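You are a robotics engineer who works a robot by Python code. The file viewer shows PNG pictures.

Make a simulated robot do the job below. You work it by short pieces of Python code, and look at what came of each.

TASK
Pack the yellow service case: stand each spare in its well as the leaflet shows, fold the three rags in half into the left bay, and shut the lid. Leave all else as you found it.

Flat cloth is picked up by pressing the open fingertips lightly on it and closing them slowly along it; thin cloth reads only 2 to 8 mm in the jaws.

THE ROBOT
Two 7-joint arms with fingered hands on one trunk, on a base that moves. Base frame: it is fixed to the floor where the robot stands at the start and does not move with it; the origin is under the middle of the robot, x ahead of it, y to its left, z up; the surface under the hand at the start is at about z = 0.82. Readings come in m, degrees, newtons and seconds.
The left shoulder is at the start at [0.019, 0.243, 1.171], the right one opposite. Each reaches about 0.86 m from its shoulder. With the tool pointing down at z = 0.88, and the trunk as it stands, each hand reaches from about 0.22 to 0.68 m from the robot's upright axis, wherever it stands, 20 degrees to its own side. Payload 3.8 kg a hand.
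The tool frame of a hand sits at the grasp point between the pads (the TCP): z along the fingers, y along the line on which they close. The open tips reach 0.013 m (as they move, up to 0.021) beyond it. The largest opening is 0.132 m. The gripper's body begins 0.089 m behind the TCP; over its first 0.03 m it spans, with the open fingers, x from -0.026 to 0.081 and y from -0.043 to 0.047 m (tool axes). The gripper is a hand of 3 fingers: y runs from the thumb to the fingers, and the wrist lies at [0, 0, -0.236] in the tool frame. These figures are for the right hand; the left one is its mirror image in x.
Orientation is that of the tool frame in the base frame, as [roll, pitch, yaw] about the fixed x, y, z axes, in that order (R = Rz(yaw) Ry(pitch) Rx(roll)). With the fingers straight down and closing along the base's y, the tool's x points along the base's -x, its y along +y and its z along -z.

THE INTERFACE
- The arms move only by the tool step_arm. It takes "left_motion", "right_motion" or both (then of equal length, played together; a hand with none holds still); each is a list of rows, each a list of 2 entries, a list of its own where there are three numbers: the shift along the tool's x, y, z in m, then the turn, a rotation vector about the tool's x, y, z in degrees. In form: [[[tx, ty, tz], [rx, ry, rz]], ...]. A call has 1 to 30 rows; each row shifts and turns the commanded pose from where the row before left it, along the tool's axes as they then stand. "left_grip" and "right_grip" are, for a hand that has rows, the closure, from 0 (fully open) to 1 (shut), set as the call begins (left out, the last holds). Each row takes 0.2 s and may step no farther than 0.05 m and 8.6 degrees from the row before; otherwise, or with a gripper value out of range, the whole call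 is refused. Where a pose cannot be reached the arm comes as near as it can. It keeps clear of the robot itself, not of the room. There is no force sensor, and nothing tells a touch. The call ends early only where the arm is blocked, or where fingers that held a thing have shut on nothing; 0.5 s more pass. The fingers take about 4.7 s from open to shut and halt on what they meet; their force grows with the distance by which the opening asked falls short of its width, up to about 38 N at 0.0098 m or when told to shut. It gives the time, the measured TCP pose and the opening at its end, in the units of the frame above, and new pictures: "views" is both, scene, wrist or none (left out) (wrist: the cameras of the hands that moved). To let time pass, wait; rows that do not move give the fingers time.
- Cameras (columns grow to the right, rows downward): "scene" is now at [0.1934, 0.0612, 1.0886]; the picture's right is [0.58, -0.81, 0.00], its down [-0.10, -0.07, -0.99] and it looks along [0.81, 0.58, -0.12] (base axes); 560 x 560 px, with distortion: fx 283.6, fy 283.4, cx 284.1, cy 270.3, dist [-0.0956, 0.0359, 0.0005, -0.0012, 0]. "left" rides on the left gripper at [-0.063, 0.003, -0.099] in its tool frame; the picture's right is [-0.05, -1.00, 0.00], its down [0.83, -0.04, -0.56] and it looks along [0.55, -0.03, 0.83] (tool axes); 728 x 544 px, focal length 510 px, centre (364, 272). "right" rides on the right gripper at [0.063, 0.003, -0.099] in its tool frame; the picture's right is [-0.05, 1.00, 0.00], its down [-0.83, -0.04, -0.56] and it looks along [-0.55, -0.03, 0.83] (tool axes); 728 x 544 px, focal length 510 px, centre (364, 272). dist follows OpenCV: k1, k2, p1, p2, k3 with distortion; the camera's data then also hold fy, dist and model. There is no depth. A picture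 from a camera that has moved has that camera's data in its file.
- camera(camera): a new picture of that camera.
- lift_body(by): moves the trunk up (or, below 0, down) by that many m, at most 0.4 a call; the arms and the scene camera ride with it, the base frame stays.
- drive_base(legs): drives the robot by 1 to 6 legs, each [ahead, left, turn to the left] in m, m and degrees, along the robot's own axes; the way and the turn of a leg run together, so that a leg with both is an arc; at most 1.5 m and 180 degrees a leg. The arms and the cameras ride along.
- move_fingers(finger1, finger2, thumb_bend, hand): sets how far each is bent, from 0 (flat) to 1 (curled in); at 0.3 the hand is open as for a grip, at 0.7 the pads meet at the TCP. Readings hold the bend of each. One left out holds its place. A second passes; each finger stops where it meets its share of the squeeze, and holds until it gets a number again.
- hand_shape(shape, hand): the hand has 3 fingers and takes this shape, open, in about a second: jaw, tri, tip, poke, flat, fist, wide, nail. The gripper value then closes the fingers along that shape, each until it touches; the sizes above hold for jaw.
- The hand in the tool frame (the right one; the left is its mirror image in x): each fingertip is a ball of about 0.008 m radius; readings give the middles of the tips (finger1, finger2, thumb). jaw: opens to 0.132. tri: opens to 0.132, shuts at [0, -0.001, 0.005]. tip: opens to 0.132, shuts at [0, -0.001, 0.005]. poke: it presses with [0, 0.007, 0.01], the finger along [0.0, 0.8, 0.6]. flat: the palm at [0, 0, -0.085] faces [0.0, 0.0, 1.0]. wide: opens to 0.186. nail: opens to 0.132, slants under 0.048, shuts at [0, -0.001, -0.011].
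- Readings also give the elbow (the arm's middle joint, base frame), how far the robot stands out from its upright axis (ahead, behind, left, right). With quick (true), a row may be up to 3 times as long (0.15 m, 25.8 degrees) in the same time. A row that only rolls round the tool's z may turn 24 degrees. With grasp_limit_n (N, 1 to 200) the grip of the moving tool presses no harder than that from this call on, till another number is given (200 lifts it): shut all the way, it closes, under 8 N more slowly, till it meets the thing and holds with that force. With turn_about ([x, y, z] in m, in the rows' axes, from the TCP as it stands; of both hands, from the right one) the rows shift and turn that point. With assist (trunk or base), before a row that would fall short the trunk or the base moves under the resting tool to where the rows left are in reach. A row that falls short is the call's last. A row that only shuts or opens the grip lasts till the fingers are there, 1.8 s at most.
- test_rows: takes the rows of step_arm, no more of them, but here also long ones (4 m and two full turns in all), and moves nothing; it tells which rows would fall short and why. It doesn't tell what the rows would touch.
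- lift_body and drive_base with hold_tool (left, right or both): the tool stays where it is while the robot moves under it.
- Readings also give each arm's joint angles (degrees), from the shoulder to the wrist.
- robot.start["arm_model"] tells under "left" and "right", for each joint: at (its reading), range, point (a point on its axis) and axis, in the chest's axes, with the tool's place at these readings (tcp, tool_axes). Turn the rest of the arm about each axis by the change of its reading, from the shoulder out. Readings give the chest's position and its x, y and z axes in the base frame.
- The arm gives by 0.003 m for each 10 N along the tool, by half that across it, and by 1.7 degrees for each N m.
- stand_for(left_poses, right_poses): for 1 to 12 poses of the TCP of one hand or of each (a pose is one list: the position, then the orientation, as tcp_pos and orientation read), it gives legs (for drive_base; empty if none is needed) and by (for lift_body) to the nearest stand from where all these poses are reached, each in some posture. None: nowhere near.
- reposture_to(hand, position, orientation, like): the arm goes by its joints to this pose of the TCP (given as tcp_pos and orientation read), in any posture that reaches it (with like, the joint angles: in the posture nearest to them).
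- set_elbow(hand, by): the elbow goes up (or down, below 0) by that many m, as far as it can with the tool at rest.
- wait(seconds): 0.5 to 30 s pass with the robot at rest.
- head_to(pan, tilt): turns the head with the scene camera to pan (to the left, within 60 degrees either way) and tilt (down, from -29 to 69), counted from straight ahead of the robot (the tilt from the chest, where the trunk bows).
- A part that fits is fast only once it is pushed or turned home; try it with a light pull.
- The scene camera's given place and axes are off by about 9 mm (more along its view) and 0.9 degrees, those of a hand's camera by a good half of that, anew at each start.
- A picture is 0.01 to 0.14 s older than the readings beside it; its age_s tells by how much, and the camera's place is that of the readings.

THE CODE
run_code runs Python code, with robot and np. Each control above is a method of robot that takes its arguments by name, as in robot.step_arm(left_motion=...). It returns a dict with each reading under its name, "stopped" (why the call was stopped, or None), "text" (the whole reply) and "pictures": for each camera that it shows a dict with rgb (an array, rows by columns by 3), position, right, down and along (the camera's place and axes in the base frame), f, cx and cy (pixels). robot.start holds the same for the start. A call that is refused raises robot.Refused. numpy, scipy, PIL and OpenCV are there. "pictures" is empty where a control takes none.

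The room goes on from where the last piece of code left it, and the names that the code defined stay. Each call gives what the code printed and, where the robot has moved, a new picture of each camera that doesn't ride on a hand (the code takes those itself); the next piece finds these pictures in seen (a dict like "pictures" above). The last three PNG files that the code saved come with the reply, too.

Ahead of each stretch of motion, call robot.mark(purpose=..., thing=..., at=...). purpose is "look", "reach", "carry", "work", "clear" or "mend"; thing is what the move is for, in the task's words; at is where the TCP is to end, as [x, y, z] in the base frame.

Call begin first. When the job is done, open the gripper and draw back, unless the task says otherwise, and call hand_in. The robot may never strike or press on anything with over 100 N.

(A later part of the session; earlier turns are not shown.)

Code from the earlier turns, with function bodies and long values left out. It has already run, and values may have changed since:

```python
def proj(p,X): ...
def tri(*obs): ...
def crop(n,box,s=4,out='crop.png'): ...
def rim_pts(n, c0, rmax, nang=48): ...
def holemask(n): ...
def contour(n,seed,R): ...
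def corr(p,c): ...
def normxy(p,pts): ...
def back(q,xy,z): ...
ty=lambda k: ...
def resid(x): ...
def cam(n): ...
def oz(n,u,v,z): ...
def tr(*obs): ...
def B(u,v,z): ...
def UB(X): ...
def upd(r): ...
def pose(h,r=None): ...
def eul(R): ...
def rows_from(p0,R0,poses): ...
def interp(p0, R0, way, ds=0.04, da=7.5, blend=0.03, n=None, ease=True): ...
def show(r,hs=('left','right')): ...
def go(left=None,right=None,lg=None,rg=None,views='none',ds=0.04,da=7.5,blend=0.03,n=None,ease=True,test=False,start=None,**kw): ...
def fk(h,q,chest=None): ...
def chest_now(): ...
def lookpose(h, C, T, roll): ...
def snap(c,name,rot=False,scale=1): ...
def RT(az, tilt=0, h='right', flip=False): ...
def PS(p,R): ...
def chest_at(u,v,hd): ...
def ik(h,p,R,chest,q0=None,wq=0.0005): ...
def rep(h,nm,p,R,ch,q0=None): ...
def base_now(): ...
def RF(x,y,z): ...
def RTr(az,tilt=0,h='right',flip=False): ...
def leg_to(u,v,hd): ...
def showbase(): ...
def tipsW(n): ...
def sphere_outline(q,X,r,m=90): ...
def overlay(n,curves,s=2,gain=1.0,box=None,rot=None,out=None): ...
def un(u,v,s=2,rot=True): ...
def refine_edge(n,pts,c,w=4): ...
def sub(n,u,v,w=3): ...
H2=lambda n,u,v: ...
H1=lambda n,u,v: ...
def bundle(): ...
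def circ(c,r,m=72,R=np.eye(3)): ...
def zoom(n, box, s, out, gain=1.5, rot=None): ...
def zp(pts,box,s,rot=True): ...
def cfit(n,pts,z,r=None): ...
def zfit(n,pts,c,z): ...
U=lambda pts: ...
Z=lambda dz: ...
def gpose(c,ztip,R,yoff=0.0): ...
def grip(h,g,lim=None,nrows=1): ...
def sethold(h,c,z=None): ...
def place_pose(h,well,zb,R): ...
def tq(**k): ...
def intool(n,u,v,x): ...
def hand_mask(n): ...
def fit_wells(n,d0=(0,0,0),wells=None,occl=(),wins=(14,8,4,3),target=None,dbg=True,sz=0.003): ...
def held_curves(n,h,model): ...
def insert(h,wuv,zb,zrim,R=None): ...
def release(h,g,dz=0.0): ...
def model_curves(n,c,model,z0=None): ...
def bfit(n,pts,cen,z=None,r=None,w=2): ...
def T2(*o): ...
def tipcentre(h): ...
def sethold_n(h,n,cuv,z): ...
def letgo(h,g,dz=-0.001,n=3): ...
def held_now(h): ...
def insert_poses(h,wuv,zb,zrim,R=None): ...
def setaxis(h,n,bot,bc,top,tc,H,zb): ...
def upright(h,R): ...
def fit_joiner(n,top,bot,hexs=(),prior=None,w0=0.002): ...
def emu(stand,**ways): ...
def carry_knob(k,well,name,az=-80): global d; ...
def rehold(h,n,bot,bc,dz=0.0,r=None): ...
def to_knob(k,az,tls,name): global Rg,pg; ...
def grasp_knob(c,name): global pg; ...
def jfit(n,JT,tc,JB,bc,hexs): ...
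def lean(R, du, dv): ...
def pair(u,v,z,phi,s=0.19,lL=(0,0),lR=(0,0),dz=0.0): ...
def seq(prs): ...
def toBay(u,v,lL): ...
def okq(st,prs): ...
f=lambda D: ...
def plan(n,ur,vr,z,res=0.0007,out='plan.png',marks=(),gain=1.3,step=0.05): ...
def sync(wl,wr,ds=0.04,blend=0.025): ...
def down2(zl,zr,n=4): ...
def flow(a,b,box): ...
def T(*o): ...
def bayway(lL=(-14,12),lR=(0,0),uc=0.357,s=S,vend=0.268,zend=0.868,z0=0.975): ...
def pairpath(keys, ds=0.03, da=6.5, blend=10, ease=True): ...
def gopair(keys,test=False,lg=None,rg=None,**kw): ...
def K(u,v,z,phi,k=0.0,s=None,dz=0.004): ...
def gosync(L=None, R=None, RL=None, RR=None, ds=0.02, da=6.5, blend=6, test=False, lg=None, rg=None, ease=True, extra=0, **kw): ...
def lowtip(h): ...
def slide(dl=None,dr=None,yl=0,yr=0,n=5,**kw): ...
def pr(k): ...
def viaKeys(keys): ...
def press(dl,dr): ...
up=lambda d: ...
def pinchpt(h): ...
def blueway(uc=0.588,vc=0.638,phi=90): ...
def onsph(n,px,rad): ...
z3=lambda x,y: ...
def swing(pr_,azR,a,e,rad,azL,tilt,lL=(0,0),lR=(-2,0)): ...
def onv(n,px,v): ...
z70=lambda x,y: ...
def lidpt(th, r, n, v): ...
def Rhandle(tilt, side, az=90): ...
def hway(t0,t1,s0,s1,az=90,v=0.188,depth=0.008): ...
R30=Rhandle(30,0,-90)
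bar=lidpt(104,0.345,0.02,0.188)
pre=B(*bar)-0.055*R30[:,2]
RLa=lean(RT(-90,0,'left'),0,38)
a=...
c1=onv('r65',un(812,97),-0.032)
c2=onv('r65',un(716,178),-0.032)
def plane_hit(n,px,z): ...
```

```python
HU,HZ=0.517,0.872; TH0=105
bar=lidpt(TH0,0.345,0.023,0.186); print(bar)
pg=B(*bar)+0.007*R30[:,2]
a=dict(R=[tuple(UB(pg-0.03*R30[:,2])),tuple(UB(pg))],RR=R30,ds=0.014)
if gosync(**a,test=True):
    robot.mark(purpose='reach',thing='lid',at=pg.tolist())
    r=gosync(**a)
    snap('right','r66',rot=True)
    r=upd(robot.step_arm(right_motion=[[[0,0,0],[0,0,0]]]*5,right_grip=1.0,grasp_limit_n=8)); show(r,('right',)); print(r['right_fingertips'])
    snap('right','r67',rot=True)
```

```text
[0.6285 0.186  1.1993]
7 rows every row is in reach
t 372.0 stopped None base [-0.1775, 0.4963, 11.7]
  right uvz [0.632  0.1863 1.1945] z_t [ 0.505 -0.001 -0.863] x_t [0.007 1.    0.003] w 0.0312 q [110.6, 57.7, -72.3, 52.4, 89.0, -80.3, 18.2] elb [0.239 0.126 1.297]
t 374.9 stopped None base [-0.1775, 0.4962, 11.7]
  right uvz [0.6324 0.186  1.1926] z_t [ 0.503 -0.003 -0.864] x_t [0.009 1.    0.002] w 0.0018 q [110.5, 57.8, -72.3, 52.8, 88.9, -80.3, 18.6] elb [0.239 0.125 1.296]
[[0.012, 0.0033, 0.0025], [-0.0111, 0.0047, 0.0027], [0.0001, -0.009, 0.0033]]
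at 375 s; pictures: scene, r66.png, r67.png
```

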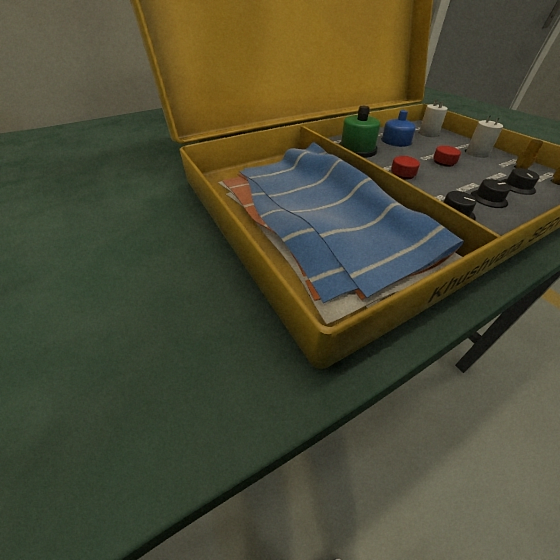

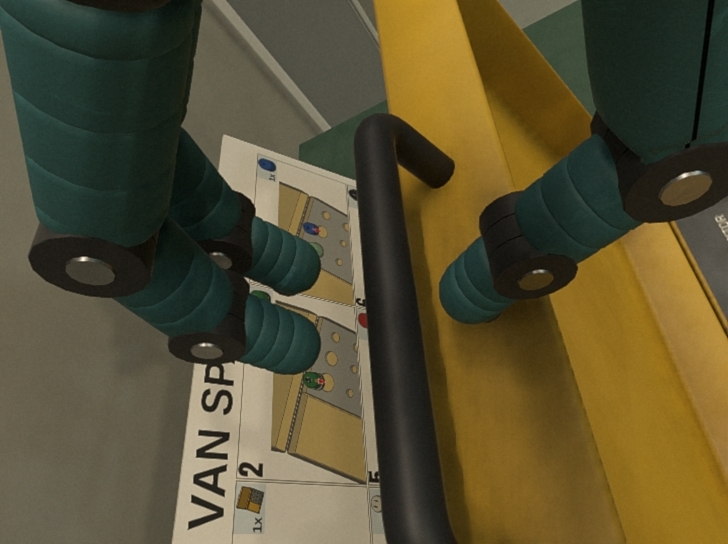

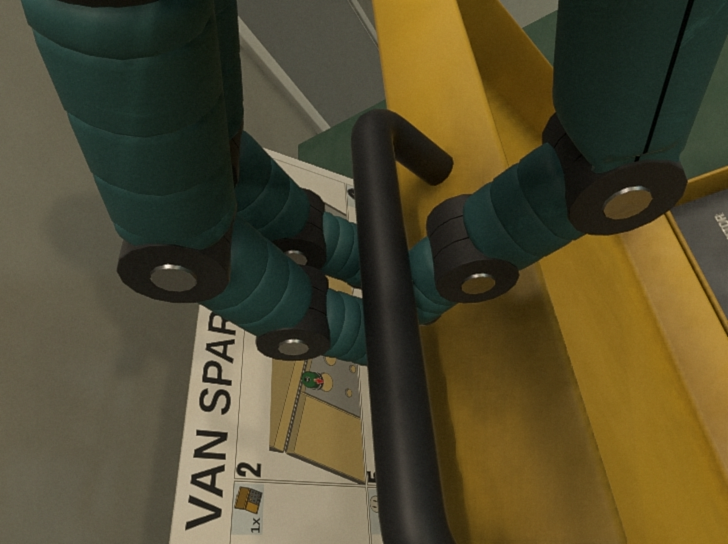

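```python
def hpose(th):
    f=1-th/TH0; R=Rhandle(30,37*f,-90); d=np.interp(th,[0,30,60,TH0],[0.022,0.019,0.016,0.012])
    return B(*lidpt(th,0.345,0.023,0.186))+d*R[:,2],R
ths=np.r_[104,102,np.arange(99,14,-4.0),12,9.5,8]
ps=[hpose(t) for t in ths]; p0=(B(*bar)+0.007*R30[:,2],R30)   # last commanded pose
rows=rows_from(*p0,ps); print(len(rows))
t=robot.test_rows(right_motion=rows); print(t['text'].split('\n')[0])
t2=robot.test_rows(right_motion=rows[:-2]+rows_from(*ps[-3],[hpose(6),hpose(3),hpose(-1)])); print(t2['text'].split('\n')[0])
if 'every row' in t['text'] and 'every row' in t2['text']:
    robot.mark(purpose='work',thing='lid',at=hpose(0)[0].tolist())
    r=upd(robot.step_arm(right_motion=rows)); show(r,('right',)); print(UB(ps[-1][0]),r['right_fingertips'])
    snap('left','l81',rot=True,scale=2); snap('right','r68',rot=True)
```

```text
27
every row is in reach
every row is in reach
t 381.6 stopped None base [-0.1775, 0.4962, 11.7]
  right uvz [0.1881 0.2018 0.9273] z_t [ 0.42   0.56  -0.714] x_t [-0.276  0.828  0.488] w 0.0 q [-18.6, 38.2, 39.2, 141.1, 91.4, -88.2, 4.6] elb [-0.175  0.072  0.955]
[0.1873 0.1979 0.9276] [[0.0126, 0.0032, 0.0052], [-0.0124, 0.0011, 0.003], [-0.0001, -0.0071, 0.0034]]
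at 382 s; pictures: scene, l81.png, r68.png
```

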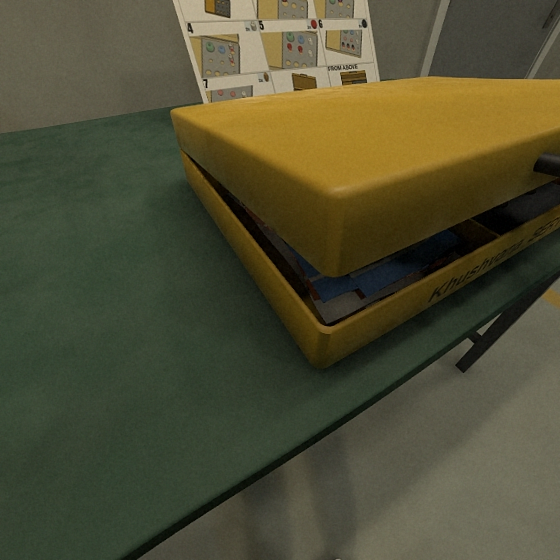

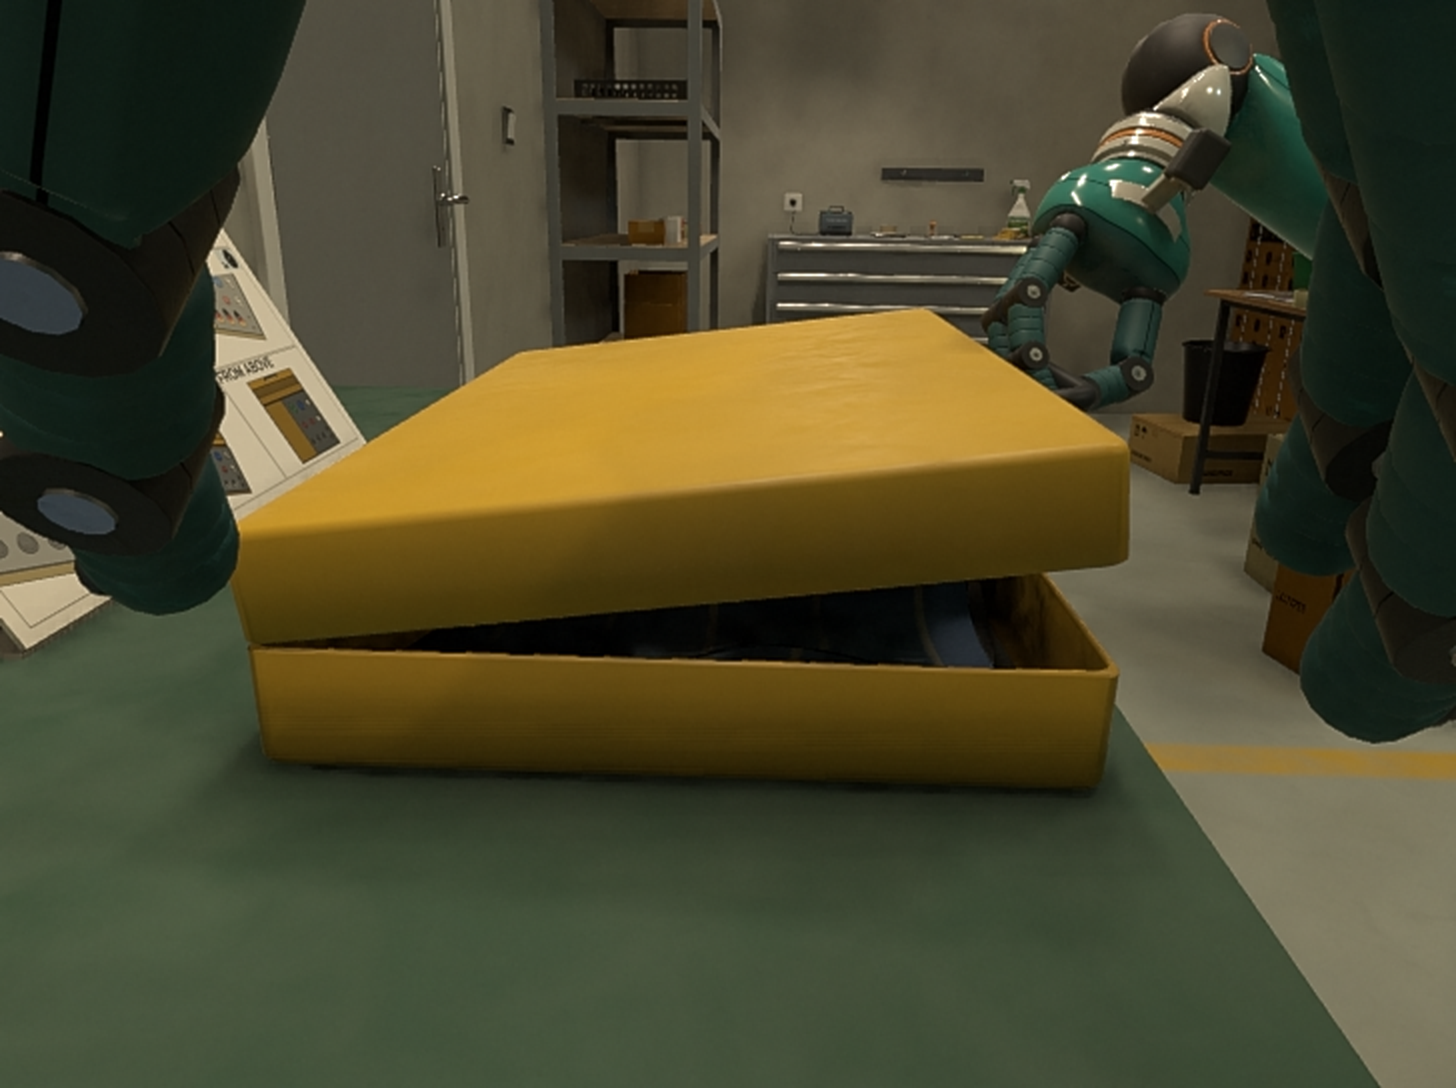

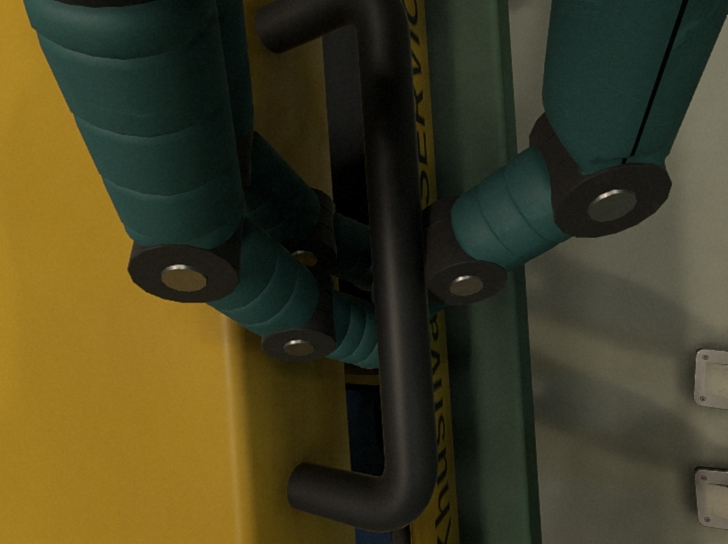

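```python
ps2=[(hpose(t)[0]+B(-0.002,0,0),hpose(t)[1]) for t in (6.8,5,3.2,1.8,0.8,0,-0.5)]
rows=rows_from(*ps[-1],ps2)
r=upd(robot.step_arm(right_motion=rows)); show(r,('right',)); print(UB(ps2[-1][0]),r['right_fingertips'])
snap('left','l82',rot=True,scale=2); snap('right','r69',rot=True); snap('scene','s38',scale=2)
```

```text
t 384.1 stopped None base [-0.1775, 0.4962, 11.7]
  right uvz [0.1794 0.2033 0.876 ] z_t [ 0.404  0.6   -0.691] x_t [-0.294  0.8    0.522] w 0.0 q [-21.5, 31.9, 33.6, 135.7, 87.5, -86.6, -6.7] elb [-0.196  0.104  0.94 ]
[0.1786 0.1993 0.8768] [[0.0126, 0.0032, 0.0052], [-0.0115, 0.003, 0.0052], [0.0002, -0.0064, 0.0031]]
at 384 s; pictures: scene, l82.png, r69.png, s38.png
```

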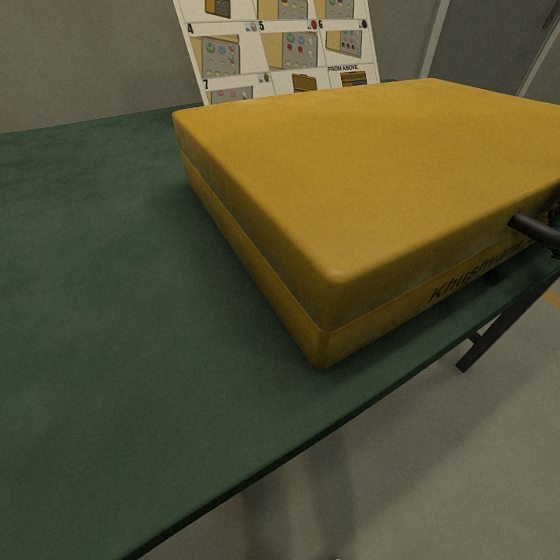

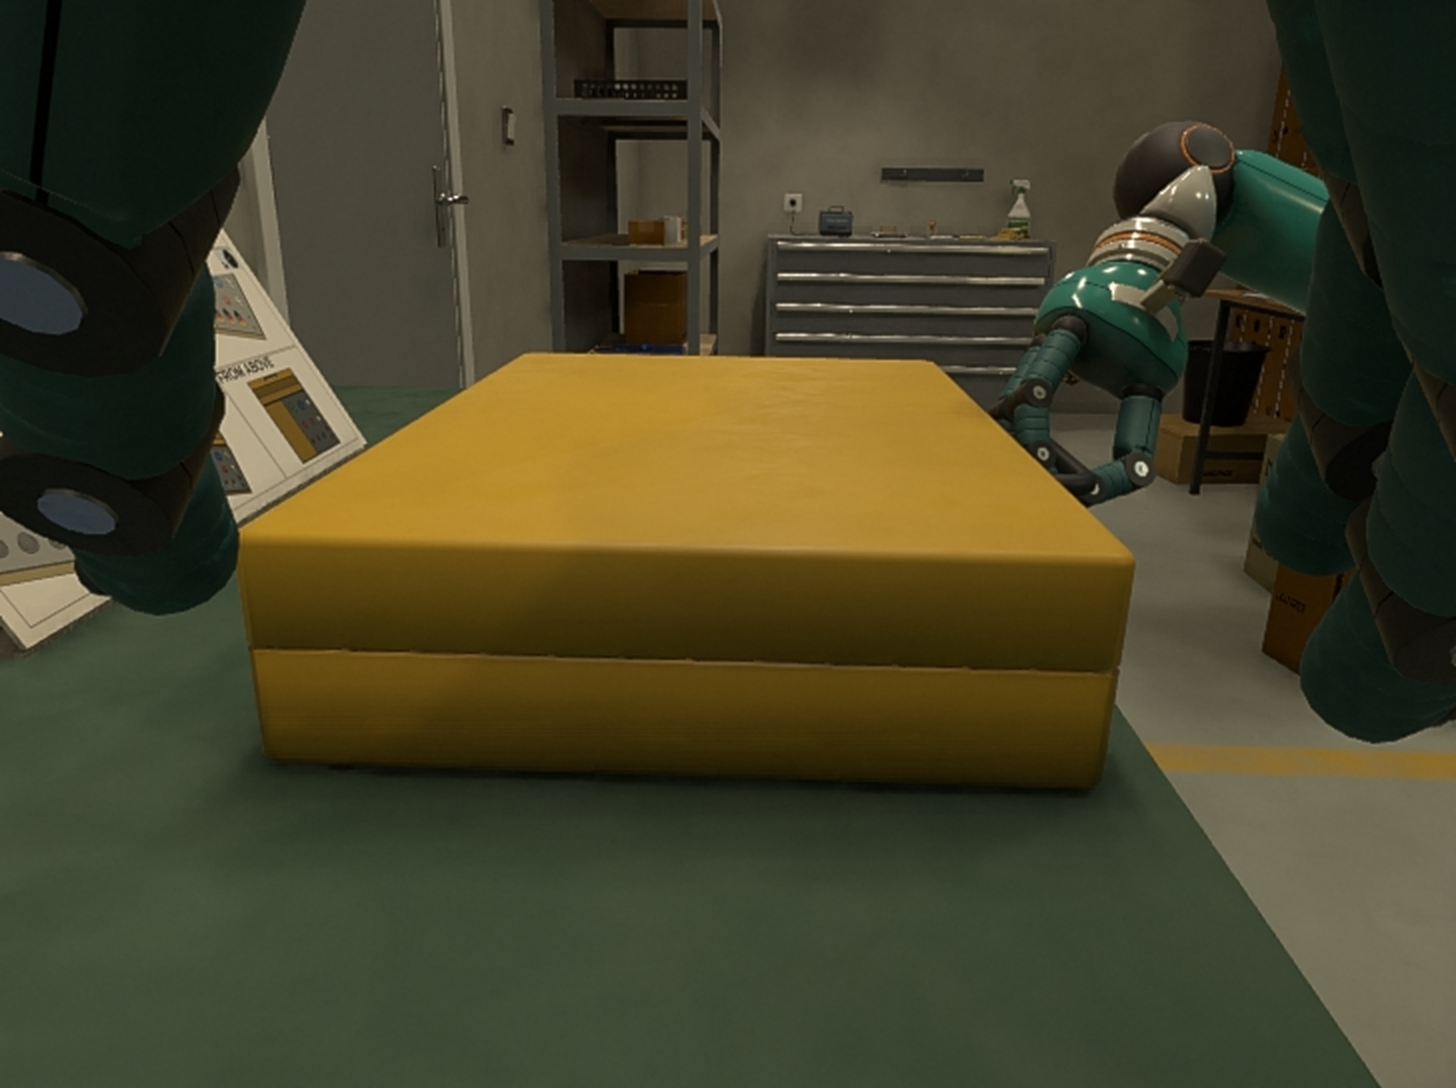

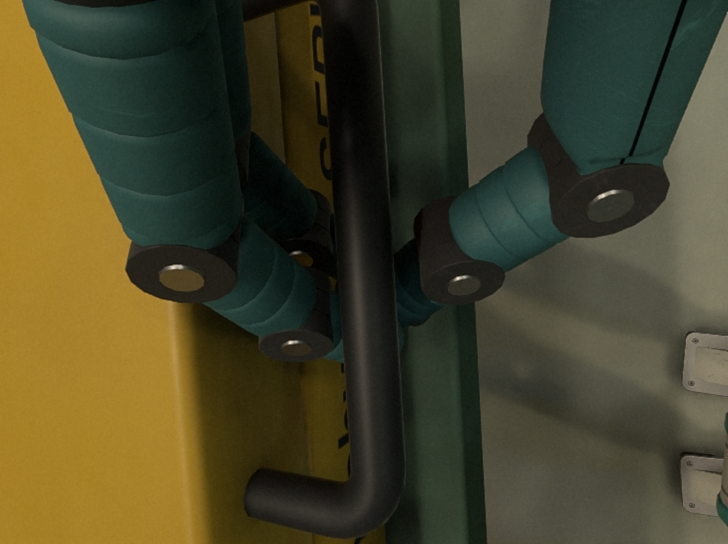

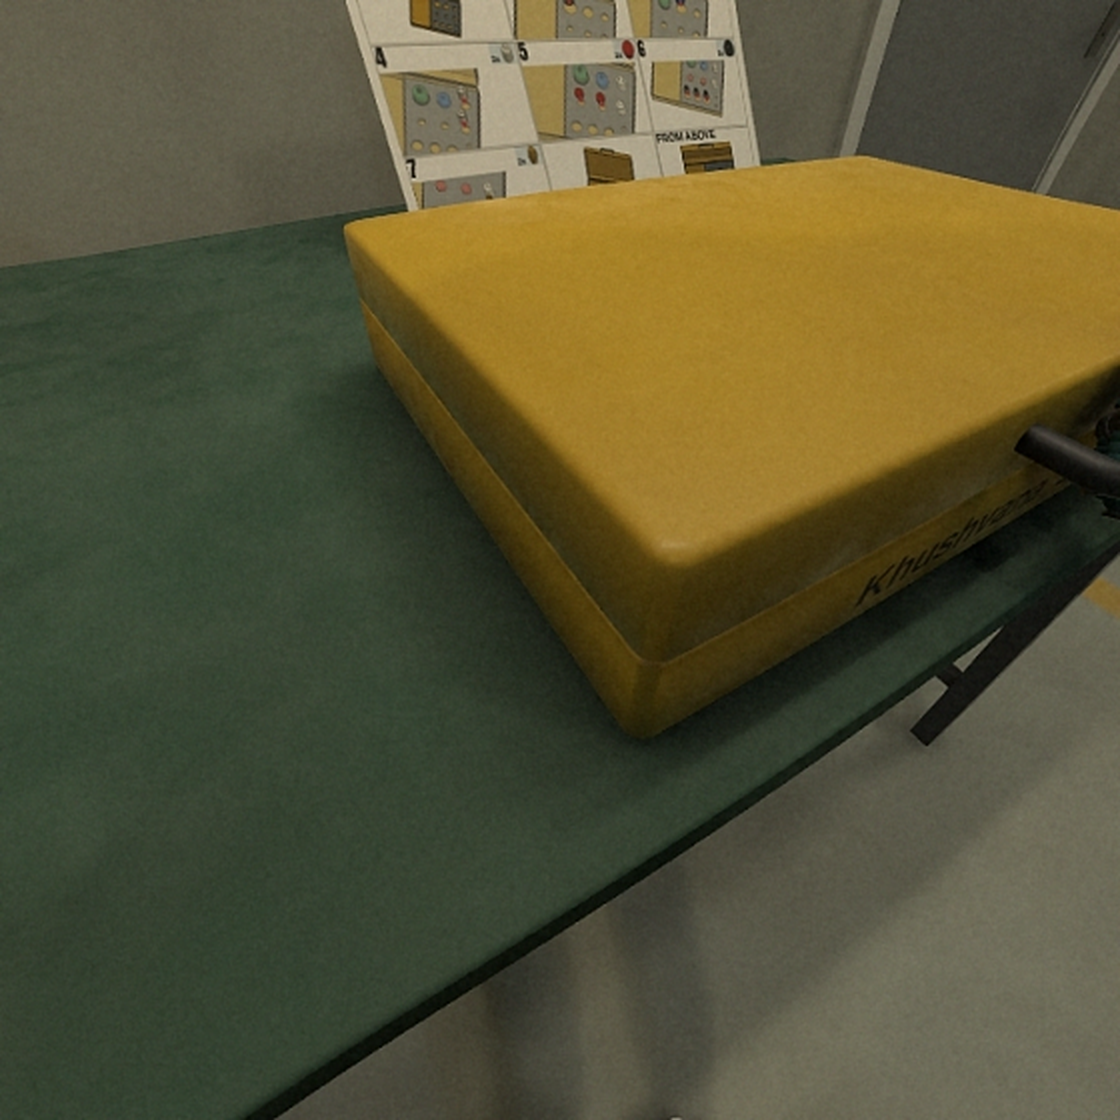

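```python
rows1=[[[0,-0.0005,-d],[0,0,0]] for d in (0.0005,0.001,0.0015,0.002,0.003)]+[[[0,0,-d],[0,0,0]] for d in (0.005,0.009,0.014,0.018)]
p,R=pose('right'); p1=p+R@np.array([0,-0.0025,-0.054])
ps3=interp(p1,R,[(p1-0.025*R[:,2]+Z(0.01),R),(B(0.17,0.06,1.01),R)],0.025,7,0.02,None,False)
rows2=rows_from(p1,R,ps3)
t=robot.test_rows(right_motion=rows1+rows2); print(t['text'].split('\n')[0])
if 'every row' in t['text']:
    robot.mark(purpose='clear',thing='lid',at=B(0.17,0.06,1.01).tolist())
    r=upd(robot.step_arm(right_motion=rows1,right_grip=1-0.03/0.132)); show(r,('right',))
    if not r['stopped']:
        r=upd(robot.step_arm(right_motion=rows2,right_grip=0.0)); show(r)
    snap('left','l83',rot=True,scale=2); snap('right','r70',rot=True); snap('scene','s39',scale=2)
```

```text
every row is in reach
t 387.3 stopped None base [-0.1773, 0.4963, 11.7]
  right uvz [0.1602 0.1728 0.9107] z_t [ 0.4    0.602 -0.692] x_t [-0.299  0.799  0.522] w 0.0359 q [-24.6, 35.6, 43.1, 135.0, 97.1, -89.6, -7.5] elb [-0.207  0.086  0.963]
t 389.2 stopped None base [-0.1775, 0.4962, 11.7]
  left uvz [0.3297 0.6202 0.9794] z_t [ 0.003 -0.614 -0.789] x_t [-0.    -0.789  0.614] w 0.1313 q [45.9, 58.8, -22.7, 124.7, -86.0, 79.6, 64.5] elb [0.177 0.996 1.051]
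  right uvz [0.1708 0.0594 1.0096] z_t [ 0.402  0.604 -0.688] x_t [-0.296  0.797  0.527] w 0.1308 q [-24.1, 54.7, 58.7, 114.7, 115.9, -96.6, -10.3] elb [-0.176  0.01   1.039]
at 389 s; pictures: scene, l83.png, r70.png, s39.png
```

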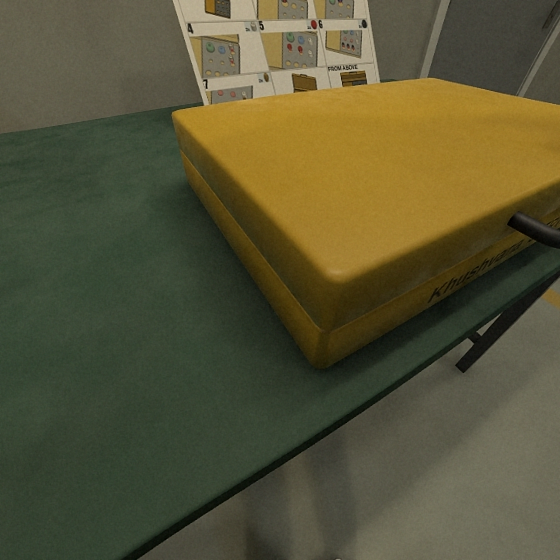

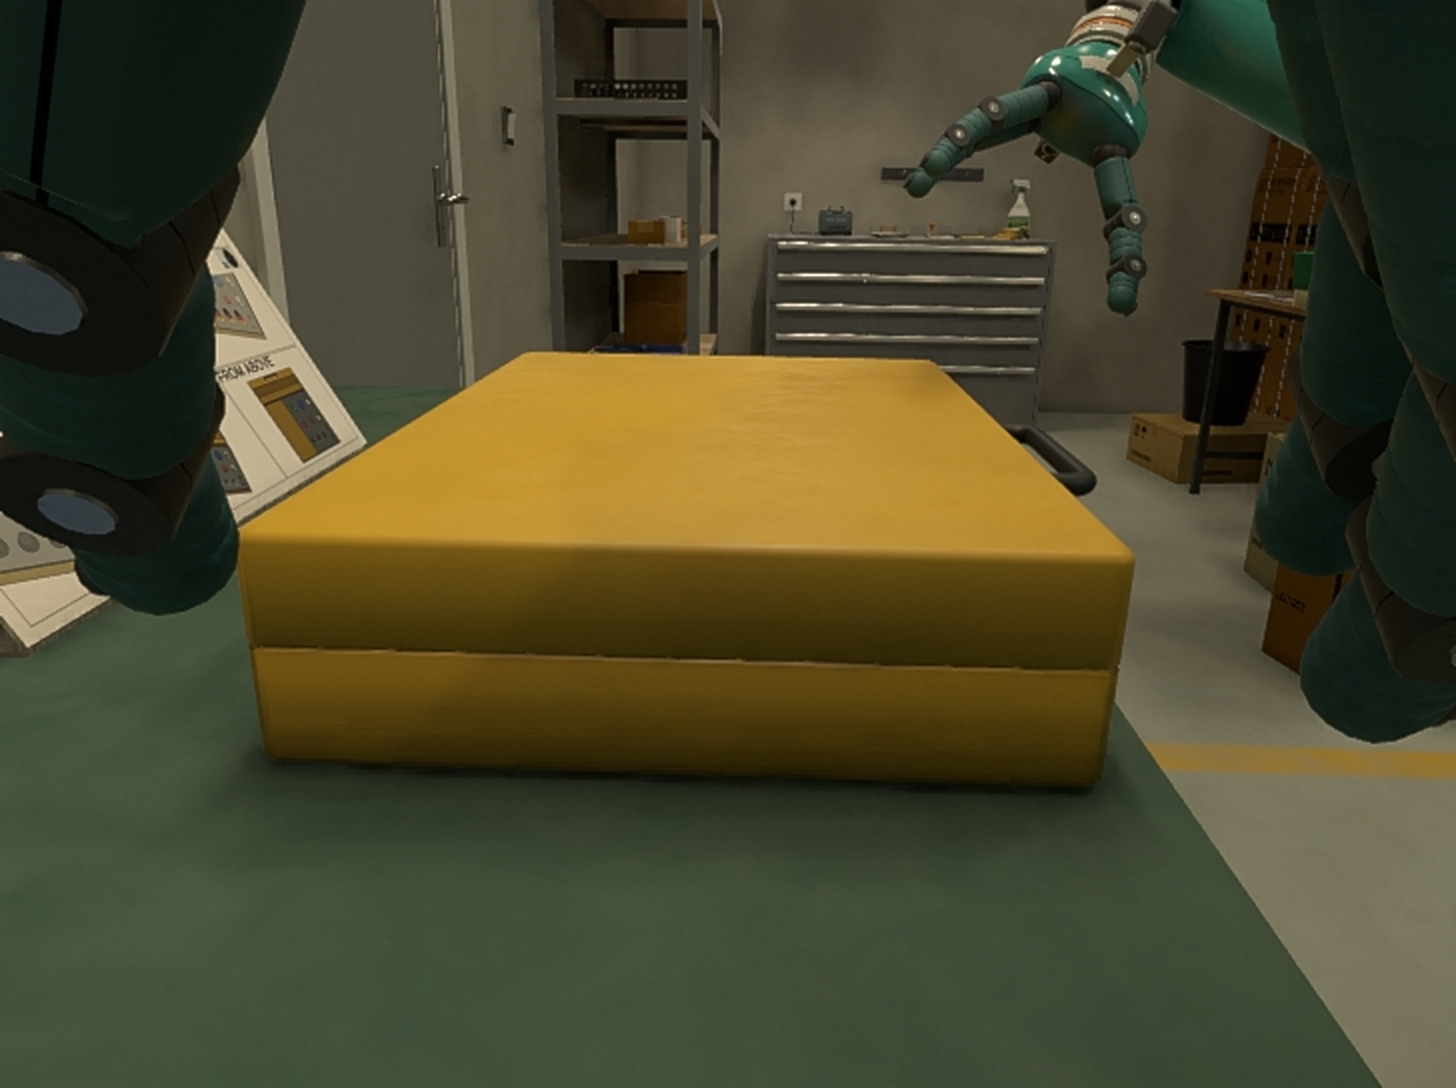

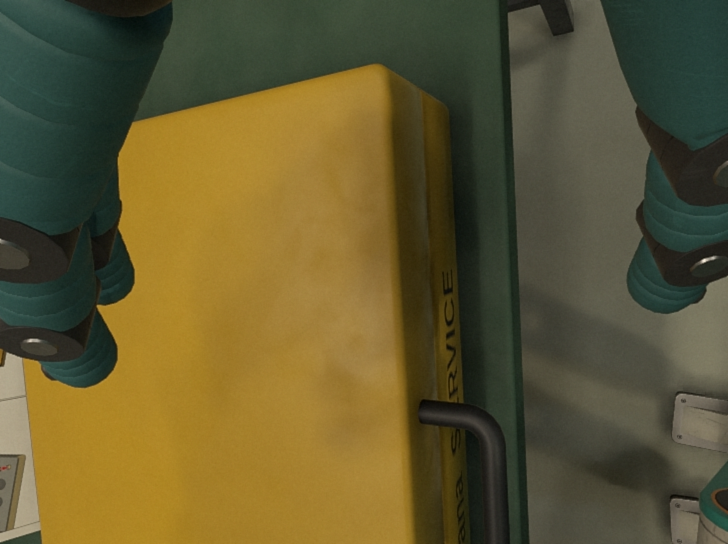

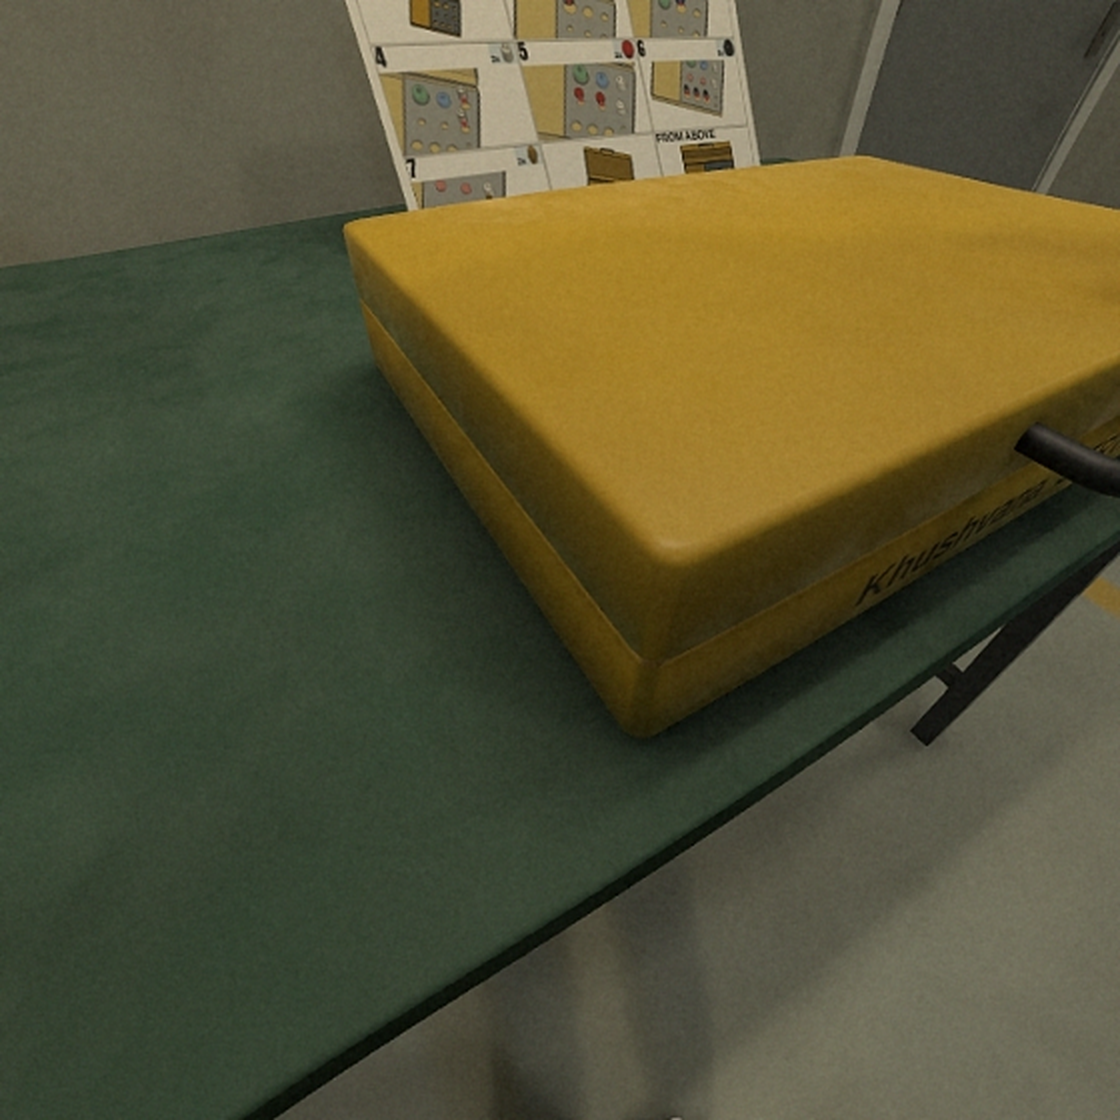

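Request:
hand_in()

```text
Handed in.
```

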